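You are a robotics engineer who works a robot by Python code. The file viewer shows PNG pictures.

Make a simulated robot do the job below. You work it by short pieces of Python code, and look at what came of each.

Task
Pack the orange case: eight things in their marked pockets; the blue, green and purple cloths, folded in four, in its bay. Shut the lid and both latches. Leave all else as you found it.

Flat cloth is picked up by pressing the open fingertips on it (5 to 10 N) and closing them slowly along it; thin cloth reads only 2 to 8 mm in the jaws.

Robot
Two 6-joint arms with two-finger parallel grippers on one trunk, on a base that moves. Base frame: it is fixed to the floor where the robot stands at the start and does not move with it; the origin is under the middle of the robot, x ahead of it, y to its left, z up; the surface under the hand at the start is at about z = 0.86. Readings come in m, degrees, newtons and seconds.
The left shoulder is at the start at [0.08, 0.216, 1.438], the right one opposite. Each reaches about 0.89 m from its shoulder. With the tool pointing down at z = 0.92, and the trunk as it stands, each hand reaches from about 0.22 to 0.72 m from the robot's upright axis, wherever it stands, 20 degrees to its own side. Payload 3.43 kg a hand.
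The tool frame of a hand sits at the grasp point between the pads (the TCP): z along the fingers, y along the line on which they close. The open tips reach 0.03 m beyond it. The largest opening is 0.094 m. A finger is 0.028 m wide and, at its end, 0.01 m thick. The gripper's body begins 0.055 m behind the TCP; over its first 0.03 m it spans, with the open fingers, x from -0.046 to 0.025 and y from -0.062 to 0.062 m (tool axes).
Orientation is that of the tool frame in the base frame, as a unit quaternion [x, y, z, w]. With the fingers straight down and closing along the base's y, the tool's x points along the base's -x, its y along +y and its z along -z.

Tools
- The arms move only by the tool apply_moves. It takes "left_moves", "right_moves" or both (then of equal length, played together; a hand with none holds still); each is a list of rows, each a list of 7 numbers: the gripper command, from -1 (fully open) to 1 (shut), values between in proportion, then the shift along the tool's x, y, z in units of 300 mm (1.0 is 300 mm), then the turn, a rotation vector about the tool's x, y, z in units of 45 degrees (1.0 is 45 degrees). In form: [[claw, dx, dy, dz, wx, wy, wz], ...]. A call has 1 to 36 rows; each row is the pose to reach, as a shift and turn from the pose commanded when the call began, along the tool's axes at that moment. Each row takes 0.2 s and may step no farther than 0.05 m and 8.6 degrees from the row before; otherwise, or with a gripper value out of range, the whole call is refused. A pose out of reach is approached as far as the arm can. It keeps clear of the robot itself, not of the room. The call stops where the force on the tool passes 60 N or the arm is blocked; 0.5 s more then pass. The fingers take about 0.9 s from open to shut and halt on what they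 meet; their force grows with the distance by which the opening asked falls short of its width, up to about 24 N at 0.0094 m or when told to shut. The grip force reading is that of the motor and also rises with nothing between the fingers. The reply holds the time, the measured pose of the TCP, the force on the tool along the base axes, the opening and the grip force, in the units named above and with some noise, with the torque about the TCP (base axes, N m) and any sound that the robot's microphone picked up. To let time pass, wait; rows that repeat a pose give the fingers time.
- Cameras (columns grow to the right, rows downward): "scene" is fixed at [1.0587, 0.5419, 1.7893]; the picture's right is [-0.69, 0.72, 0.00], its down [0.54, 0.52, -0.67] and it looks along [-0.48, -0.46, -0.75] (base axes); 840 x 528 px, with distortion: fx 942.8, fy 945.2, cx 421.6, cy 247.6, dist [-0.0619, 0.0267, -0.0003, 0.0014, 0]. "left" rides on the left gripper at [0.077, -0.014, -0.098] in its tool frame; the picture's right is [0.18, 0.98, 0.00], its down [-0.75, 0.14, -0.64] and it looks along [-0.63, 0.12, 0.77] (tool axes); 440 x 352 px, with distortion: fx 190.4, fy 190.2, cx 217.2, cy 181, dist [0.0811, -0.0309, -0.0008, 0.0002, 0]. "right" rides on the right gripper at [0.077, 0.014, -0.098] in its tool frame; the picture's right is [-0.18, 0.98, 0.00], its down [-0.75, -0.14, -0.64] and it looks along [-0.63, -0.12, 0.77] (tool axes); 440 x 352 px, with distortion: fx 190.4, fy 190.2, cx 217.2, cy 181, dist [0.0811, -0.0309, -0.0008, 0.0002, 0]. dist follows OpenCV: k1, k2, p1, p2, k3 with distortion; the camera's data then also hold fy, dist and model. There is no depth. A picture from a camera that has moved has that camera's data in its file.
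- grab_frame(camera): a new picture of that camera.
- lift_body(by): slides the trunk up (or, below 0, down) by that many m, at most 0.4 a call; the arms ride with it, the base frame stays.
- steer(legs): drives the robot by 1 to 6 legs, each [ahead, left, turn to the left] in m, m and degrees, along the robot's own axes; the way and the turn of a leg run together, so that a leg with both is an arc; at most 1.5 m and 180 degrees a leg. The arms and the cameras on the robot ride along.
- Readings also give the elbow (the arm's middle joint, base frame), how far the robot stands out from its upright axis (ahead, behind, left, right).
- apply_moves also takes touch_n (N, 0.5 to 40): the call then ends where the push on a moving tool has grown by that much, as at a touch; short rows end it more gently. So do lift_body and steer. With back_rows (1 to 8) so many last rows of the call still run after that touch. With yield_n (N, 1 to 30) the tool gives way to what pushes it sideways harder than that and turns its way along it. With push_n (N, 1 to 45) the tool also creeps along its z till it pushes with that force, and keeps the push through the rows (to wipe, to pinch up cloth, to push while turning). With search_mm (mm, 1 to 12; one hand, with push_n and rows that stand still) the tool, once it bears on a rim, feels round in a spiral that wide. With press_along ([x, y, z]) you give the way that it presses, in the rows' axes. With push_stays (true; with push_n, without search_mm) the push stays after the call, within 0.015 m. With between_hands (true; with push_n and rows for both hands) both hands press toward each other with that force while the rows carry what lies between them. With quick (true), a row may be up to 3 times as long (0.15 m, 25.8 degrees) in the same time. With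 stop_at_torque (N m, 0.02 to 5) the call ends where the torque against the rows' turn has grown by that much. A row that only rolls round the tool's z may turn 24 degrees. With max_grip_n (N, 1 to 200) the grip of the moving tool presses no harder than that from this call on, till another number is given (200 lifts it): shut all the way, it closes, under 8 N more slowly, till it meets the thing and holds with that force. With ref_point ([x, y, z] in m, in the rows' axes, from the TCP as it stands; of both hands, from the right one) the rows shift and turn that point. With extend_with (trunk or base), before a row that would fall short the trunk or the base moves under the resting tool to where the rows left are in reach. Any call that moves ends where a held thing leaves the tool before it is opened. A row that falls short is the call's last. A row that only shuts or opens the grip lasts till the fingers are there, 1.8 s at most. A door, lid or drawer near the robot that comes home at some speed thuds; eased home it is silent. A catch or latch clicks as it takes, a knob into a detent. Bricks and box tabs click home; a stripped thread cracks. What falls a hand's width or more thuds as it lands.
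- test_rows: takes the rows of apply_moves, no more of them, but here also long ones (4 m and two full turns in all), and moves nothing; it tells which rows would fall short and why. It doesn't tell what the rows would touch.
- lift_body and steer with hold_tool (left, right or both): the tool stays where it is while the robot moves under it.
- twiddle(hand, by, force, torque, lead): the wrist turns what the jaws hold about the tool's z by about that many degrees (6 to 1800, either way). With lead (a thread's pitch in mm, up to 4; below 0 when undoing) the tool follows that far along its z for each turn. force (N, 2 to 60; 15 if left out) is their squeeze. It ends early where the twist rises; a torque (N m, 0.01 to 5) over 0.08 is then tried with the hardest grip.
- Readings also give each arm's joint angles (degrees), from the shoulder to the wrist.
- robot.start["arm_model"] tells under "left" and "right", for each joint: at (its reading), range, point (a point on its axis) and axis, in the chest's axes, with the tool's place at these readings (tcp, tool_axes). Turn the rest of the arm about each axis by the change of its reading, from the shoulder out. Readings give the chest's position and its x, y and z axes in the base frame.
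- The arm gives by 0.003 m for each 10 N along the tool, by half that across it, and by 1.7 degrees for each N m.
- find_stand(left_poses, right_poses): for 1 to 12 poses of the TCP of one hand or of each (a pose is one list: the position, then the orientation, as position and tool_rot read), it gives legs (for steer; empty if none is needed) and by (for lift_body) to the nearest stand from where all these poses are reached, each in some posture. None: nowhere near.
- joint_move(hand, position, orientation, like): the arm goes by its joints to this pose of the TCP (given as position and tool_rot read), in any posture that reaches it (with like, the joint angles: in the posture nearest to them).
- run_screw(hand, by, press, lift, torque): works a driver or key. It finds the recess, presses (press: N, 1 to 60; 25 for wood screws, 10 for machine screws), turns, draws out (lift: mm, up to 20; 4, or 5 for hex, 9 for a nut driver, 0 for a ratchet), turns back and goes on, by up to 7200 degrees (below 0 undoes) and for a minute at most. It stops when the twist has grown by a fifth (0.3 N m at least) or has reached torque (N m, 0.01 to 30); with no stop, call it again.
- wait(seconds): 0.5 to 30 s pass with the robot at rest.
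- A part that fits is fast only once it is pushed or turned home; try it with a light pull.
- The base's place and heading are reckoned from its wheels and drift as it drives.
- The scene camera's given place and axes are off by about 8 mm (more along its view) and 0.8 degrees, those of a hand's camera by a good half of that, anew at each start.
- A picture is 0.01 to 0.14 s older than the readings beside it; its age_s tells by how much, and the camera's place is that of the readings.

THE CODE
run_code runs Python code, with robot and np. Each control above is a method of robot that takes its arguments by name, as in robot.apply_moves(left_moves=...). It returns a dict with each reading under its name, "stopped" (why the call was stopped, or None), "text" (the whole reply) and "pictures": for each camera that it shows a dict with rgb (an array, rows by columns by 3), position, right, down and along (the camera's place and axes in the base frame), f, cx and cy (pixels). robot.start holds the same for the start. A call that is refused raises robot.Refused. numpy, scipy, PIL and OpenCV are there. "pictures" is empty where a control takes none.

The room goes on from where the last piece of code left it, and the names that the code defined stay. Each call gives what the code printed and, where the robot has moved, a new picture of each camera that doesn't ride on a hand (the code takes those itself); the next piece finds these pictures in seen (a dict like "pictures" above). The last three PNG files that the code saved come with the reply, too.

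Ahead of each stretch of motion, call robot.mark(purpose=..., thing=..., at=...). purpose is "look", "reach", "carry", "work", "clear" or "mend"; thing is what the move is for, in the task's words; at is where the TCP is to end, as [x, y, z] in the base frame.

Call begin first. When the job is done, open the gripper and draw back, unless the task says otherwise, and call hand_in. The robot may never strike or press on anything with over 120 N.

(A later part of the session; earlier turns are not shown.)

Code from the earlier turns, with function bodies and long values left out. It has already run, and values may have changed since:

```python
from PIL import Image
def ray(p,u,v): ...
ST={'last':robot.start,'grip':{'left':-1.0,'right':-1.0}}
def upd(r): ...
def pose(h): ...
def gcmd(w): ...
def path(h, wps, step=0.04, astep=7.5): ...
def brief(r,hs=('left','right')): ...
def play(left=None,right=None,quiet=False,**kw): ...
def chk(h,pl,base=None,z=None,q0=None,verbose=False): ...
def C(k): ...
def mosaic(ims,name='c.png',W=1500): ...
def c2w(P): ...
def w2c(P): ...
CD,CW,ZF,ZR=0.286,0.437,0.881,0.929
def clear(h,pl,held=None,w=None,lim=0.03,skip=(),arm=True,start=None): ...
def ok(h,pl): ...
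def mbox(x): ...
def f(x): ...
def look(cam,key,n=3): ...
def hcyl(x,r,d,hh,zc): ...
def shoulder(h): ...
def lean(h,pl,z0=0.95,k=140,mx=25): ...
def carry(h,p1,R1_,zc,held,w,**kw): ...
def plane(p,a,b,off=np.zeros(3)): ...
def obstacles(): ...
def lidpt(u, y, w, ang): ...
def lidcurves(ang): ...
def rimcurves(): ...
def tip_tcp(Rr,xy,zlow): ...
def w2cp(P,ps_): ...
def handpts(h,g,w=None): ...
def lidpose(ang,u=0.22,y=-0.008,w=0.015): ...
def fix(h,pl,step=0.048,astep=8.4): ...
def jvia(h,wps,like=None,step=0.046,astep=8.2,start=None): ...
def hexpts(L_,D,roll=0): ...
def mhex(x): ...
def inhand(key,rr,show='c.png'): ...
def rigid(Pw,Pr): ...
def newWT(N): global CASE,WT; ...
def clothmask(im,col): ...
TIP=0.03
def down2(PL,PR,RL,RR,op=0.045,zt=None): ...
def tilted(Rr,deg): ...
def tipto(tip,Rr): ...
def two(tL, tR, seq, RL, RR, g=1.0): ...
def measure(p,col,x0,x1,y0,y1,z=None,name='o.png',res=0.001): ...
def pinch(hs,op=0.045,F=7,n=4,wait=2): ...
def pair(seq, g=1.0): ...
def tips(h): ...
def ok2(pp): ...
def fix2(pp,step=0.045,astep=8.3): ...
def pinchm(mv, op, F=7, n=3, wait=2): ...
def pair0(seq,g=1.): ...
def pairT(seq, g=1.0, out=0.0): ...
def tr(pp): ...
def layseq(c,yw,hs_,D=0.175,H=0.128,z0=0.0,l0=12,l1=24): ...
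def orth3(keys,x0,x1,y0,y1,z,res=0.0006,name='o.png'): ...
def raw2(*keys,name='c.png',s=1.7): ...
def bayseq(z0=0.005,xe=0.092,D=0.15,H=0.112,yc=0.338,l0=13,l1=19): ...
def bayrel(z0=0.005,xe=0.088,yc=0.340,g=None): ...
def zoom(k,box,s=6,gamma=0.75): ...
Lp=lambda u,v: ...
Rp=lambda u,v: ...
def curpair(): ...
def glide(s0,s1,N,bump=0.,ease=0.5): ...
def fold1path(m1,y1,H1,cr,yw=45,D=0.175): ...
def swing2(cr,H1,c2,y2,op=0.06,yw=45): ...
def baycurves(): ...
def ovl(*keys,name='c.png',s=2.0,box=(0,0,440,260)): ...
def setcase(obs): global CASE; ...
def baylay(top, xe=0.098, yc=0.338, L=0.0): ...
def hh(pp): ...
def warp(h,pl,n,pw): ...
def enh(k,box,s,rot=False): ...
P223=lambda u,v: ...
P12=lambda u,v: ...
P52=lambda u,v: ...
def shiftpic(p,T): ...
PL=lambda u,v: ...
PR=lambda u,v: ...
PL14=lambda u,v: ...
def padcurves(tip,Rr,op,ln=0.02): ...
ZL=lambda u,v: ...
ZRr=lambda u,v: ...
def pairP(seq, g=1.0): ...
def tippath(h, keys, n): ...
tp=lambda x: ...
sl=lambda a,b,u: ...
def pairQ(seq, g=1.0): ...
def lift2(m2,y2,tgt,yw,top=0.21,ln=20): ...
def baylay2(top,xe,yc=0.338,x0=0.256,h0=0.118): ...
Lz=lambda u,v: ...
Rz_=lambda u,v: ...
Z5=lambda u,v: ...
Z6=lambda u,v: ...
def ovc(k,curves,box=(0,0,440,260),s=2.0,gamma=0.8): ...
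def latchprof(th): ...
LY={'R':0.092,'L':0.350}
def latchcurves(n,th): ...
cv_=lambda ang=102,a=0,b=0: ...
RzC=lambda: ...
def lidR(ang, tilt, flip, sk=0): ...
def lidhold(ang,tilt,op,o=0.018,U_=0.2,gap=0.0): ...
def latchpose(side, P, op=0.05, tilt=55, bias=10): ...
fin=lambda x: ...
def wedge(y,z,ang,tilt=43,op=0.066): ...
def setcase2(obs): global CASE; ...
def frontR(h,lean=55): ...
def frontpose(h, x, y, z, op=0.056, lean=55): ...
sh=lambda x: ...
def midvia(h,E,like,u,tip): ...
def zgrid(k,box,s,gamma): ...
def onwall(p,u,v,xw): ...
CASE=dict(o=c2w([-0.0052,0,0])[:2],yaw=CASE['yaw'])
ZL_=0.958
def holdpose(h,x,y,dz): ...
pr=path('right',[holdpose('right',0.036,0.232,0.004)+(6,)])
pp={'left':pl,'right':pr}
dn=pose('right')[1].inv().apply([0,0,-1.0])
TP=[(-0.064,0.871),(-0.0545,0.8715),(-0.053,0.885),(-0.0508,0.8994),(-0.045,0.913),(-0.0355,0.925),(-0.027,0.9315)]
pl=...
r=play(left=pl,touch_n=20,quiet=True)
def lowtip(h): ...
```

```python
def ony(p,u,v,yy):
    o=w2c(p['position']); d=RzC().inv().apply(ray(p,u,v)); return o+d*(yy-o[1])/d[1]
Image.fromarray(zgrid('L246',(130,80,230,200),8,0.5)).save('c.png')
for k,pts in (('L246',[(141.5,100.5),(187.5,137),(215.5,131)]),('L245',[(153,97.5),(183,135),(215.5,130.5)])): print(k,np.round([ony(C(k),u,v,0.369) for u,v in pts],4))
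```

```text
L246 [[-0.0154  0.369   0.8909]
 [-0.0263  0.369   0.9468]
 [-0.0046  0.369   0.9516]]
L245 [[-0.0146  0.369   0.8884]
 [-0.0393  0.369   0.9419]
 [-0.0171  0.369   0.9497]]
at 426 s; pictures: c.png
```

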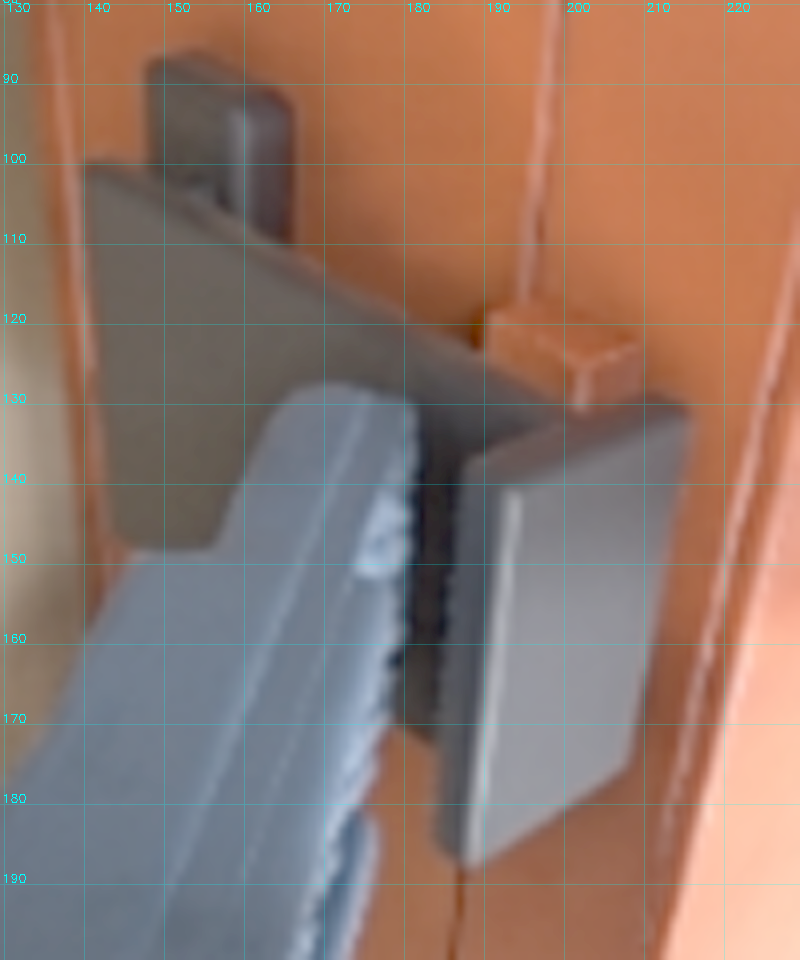

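```python
print(np.round([ony(C('L246'),u,v,0.369) for u,v in ((187.5,137),(210,129),(193,140.5),(215.5,131.2))],4))
LY['R']=CW-LY['L']
g56=gcmd(0.056); RLf=frontR('left'); RRf=frontR('right'); ctr=lambda h,x,y,z,g:(tipto(c2w([x,y,z]),frontR(h)),frontR(h),g)
pl=[frontpose('left',-0.024,LY['L'],0.933),frontpose('left',-0.040,LY['L']-0.003,0.938),frontpose('left',-0.046,0.338,0.962),ctr('left',-0.018,0.318,1.006,0.2),ctr('left',0.004,0.288,1.006,0.6),ctr('left',0.022,0.256,0.998,1),ctr('left',0.032,0.228,0.987,1),ctr('left',0.036,0.212,0.977,1),holdpose('left',0.036,0.208,0.005),holdpose('left',0.036,0.208,0.004)]
pr=[ctr('right',0.036,0.231,0.976,1),ctr('right',0.022,0.218,0.990,0.7),ctr('right',-0.004,0.19,0.998,0.3),ctr('right',-0.034,0.158,0.996,g56),ctr('right',-0.060,0.125,0.982,g56)]+[frontpose('right',x,y,z) for x,y,z in ((-0.092,0.102,0.934),(-0.094,0.092,0.906),(-0.088,LY['R'],0.886),(-0.080,LY['R'],0.876),(-0.076,LY['R'],0.8725))]
pp={'left':pl,'right':pr}; print(ok2(pp)); hh(pp); clear('left',pl); clear('right',pr); chk('right',pr); chk('left',pl)
```

```text
[[-0.0263  0.369   0.9468]
 [-0.0056  0.369   0.9476]
 [-0.0266  0.369   0.9515]
 [-0.0048  0.369   0.9517]]
True
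hand-hand mm [27 38 56 63 73 79 69 64 60 60]
clearance mm: fing-lid -3@9, fing-front 18@0, fing-latches 24@0 | rows 10
clearance mm: fing-lid -4@0, fing-table 5@9, fing-latches 18@9 | rows 10
right rows 10 max err 0.0000 at 7 qmin [-36. -23.   0.  98. -37. -63. -50.] qmax [-23.   4.   0. 121. -33. -40. -45.]
left rows 10 max err 0.0000 at 6 qmin [-37. -14.   0.  97. -33. -59. -70.] qmax [-18.   4.   0. 119. -16. -46. -49.]
at 426 s; pictures: scene
```

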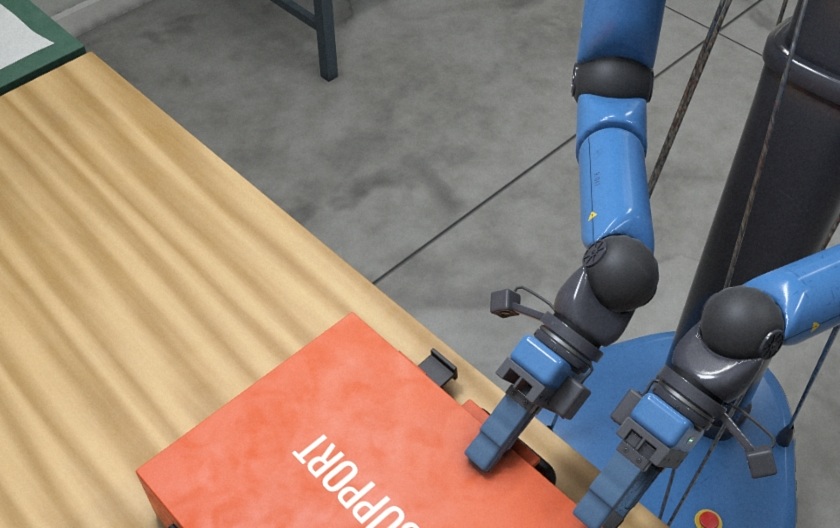

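```python
robot.mark(purpose='clear',thing='left latch',at=[float(x) for x in pl[2][0]])
r=play(left=pl[:3],right=pr[:3]); print(r.get('heard'))
look('left','L247',3)
robot.mark(purpose='reach',thing='right latch',at=[float(x) for x in pr[-1][0]])
r=play(left=pl[3:],right=pr[3:]); print(r.get('heard'))
robot.mark(purpose='work',thing='lid',at=[float(x) for x in pl[-1][0]])
dn=pose('left')[1].inv().apply([0,0,-1.0])
r=upd(robot.apply_moves(left_moves=[[1,0,0,0,0,0,0]]*5,push_n=15,press_along=[float(x) for x in dn],push_stays=True)); brief(r)
a=look('left','L248',3); b=look('right','R248',4); print(lowtip('right'))
mosaic([zoom('L247',(60,0,380,230),2.6,0.6),ovc('R248',cv_(0,0,90),box=(60,0,380,230),s=3,gamma=0.6)],'c.png',W=1900)
```

```text
t=428.0 stopped=None
 left p=[0.618, 0.3622, 1.0034] q=[0.649, 0.599, 0.316, 0.346] F=[-2.5, -0.1, -1.9] open=0.0562 gf=0.0 j=[-21.2, -13.8, 0.0, 117.8, -19.1, -50.9, -67.1]
 right p=[0.628, 0.2144, 1.0059] q=[-0.607, 0.656, -0.33, 0.304] F=[-2.0, -3.1, -3.0] open=0.0331 gf=0.1 j=[-34.8, -4.0, 0.0, 110.5, -33.3, -64.0, -49.2]
  >left joints allow a turn about the tool's z of: [100.0, -240.0]
  >right joints allow a turn about the tool's z of: [220.0, -120.0]
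None
t=429.8 stopped=None
 left p=[0.667, 0.2289, 0.9874] q=[0.652, 0.601, 0.315, 0.338] F=[-2.7, -1.0, -1.5] open=0.0 gf=19.1 j=[-37.1, 4.0, 0.0, 97.3, -33.5, -56.5, -48.8]
 right p=[0.5621, 0.1153, 0.9131] q=[-0.602, 0.652, -0.339, 0.312] F=[-1.4, -2.9, -2.8] open=0.0562 gf=0.0 j=[-23.0, -21.0, 0.0, 107.6, -34.0, -40.0, -47.0]
  >left joints allow a turn about the tool's z of: [120.0, -220.0]
  >right joints allow a turn about the tool's z of: [220.0, -120.0]
None
t=431.0 stopped=None
 left p=[0.6666, 0.2288, 0.9829] q=[0.647, 0.599, 0.321, 0.346] F=[-2.9, 2.6, 15.3] open=0.0 gf=18.8 j=[-37.3, 3.8, 0.0, 95.8, -35.3, -54.3, -46.8]
 right p=[0.5603, 0.116, 0.9139] q=[-0.603, 0.651, -0.339, 0.312] F=[-0.7, -4.3, -3.2] open=0.0562 gf=0.0 j=[-23.0, -21.0, 0.0, 107.6, -34.0, -40.0, -47.0]
  >left joints allow a turn about the tool's z of: [120.0, -220.0]
[-0.0789  0.0863  0.8733]
at 431 s; pictures: scene, c.png
```

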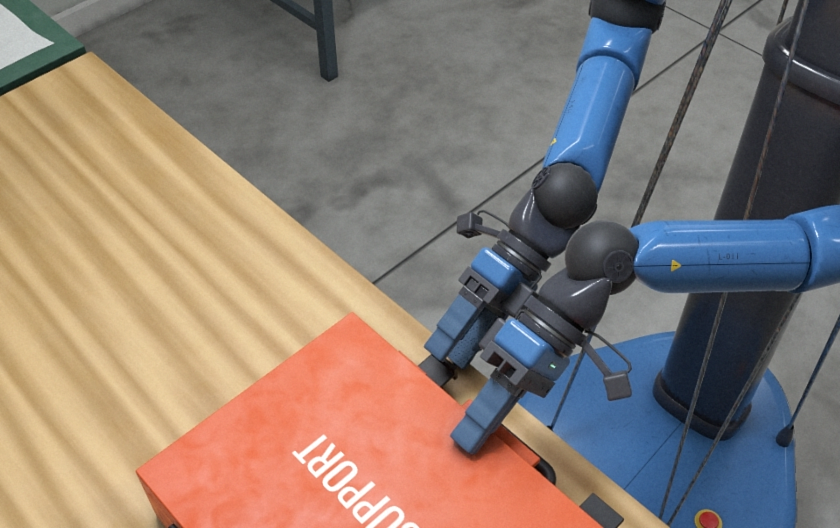

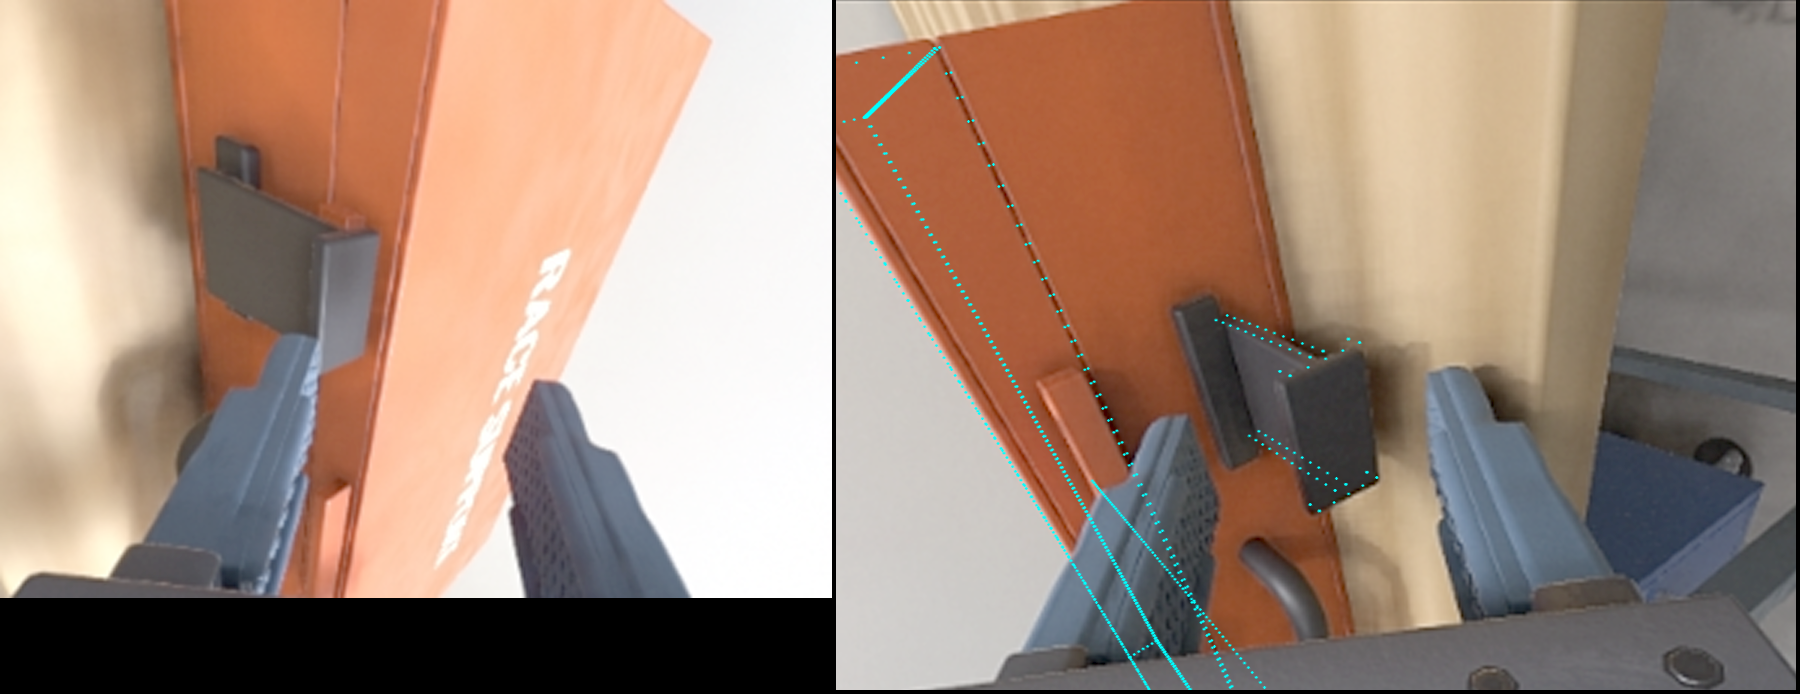

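```python
yR=LY['R']+0.001
pr=[frontpose('right',x,yR,z) for x,z in TP]; assert ok('right',pr) in (True,None)
pf=[frontpose('right',x,yR,z) for x,z in ((-0.023,0.9335),(-0.0195,0.9348),(-0.0165,0.9355),(-0.014,0.9355),(-0.012,0.9355),(-0.010,0.9355))]
robot.mark(purpose='work',thing='right latch',at=[float(x) for x in pf[-1][0]])
r=play(right=pr); print(r.get('heard'))
if not r['stopped'] and abs(r['right_contact_force'][0])<8:
    r=play(right=pf,touch_n=20,quiet=True); brief(r); print(r.get('heard'))
b=look('right','R249',4); print(lowtip('right'))
mosaic([ovc('R249',cv_(0,90,90),box=(60,0,380,230),s=3,gamma=0.6),zoom('R249',(60,0,380,230),3,0.5)],'c.png',W=1950)
```

```text
t=433.6 stopped=None
 right p=[0.6127, 0.1139, 0.97] q=[-0.602, 0.651, -0.34, 0.313] F=[-1.4, -2.9, -3.8] open=0.0562 gf=0.0 j=[-18.5, -13.9, 0.0, 112.2, -23.9, -47.9, -60.7]
  >right joints allow a turn about the tool's z of: [150.0, -110.0]
None
t=435.1 stopped=None
 left p=[0.6665, 0.2287, 0.9831] q=[0.647, 0.598, 0.322, 0.346] F=[0.7, 2.0, 13.2] open=0.0 gf=18.9 j=[-37.2, 3.9, 0.0, 95.6, -35.4, -54.2, -46.7]
 right p=[0.6225, 0.1119, 0.975] q=[-0.605, 0.654, -0.334, 0.307] F=[-13.9, -1.3, -3.3] open=0.0573 gf=3.5 j=[-17.4, -12.0, 0.0, 111.9, -21.6, -50.0, -63.5]
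  >right joints allow a turn about the tool's z of: [150.0, -110.0]
  >heard: click
click
[-0.0175  0.0873  0.9339]
at 435 s; pictures: scene, c.png
```

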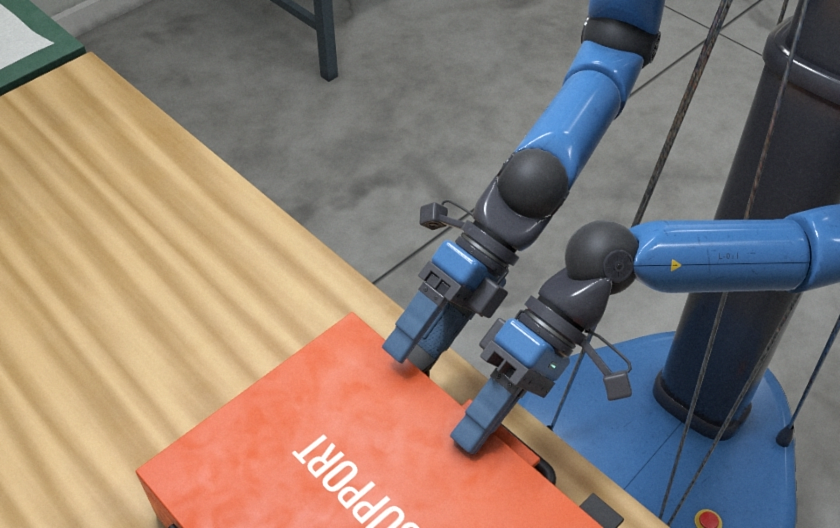

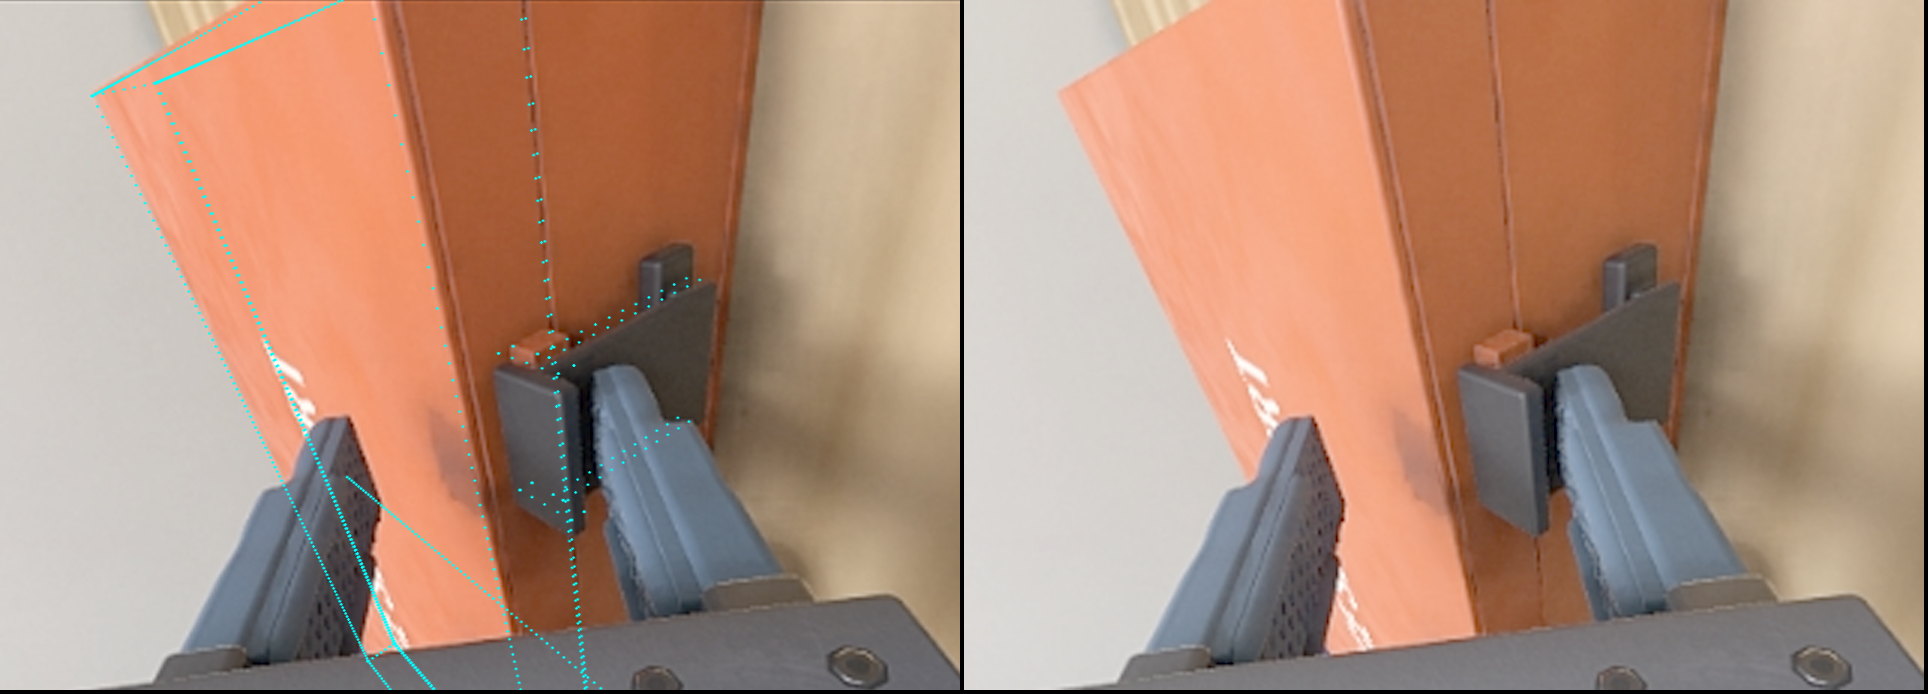

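```python
pr=[frontpose('right',-0.026,yR,0.933),frontpose('right',-0.044,yR,0.936),ctr('right',-0.054,0.086,0.968,0.0*0+gcmd(0.062)),ctr('right',-0.078,0.084,0.985,gcmd(0.075)),ctr('right',-0.097,0.082,1.003,gcmd(0.088)),ctr('right',-0.107,0.081,1.016,-1),ctr('right',-0.11,0.08,1.02,-1)]
pl=[ctr('left',0.035,0.209,0.980,1),ctr('left',0.022,0.222,0.998,0.7),ctr('left',-0.004,0.25,1.016,0.2),ctr('left',-0.037,0.282,1.025,-0.3),ctr('left',-0.07,0.313,1.027,-0.7),ctr('left',-0.096,0.338,1.026,-1),ctr('left',-0.108,0.35,1.025,-1)]
pp={'left':pl,'right':pr}; assert ok2(pp); hh(pp)
robot.mark(purpose='clear',thing='orange case',at=[float(x) for x in pr[-1][0]])
r=play(**pp); print(r.get('heard'))
a=look('left','L250',5); b=look('right','R250',5); s=look('scene','S250',4); raw2('L250','R250')
print(np.round([ony(C('L247'),60+(u+.5)/2.6-.5,(v+.5)/2.6-.5,0.369) for u,v in ((198,168),(314,234),(377,234))],4))
```

```text
hand-hand mm [ 29  47  78 108 136 158 170]
t=437.5 stopped=None
 left p=[0.5369, 0.3812, 1.035] q=[0.654, 0.608, 0.304, 0.33] F=[-2.4, -1.6, -0.7] open=0.094 gf=0.1 j=[-25.1, -25.6, 0.0, 133.3, -21.0, -58.3, -64.7]
 right p=[0.5177, 0.1129, 1.0366] q=[-0.598, 0.648, -0.345, 0.321] F=[1.3, -3.2, -4.8] open=0.094 gf=0.1 j=[-27.8, -28.6, 0.0, 133.9, -30.3, -57.2, -53.9]
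  >left joints allow a turn about the tool's z of: [100.0, -230.0]
  >right joints allow a turn about the tool's z of: [220.0, -110.0]
None
[[-0.0158  0.369   0.8903]
 [-0.0246  0.369   0.946 ]
 [-0.0059  0.369   0.9525]]
at 437 s; pictures: scene, c.png
```

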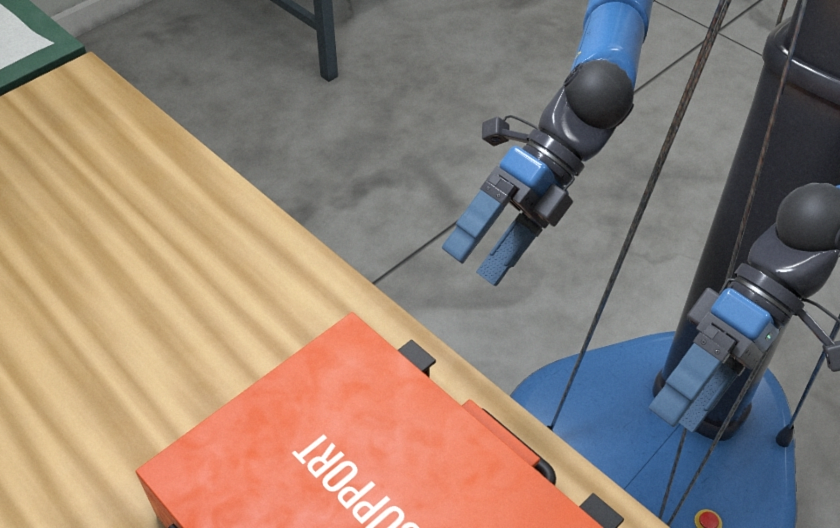

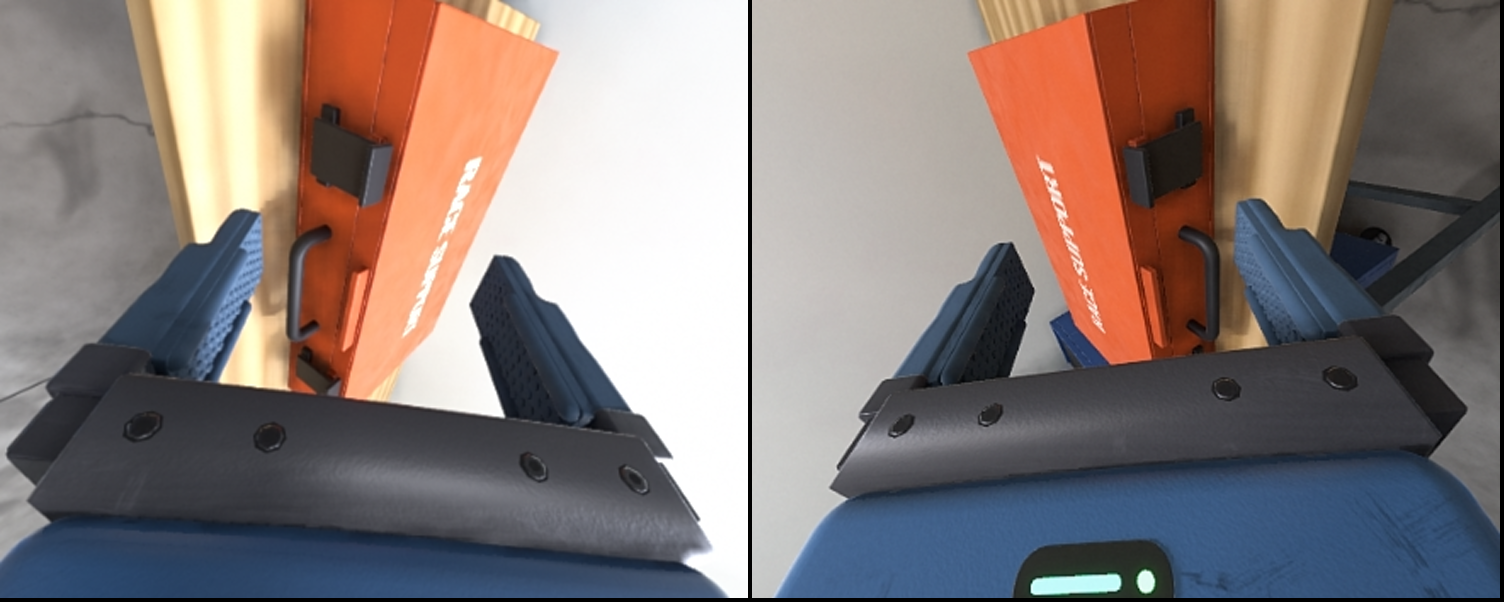

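Request:
hand_in()

```text
Handed in.
```

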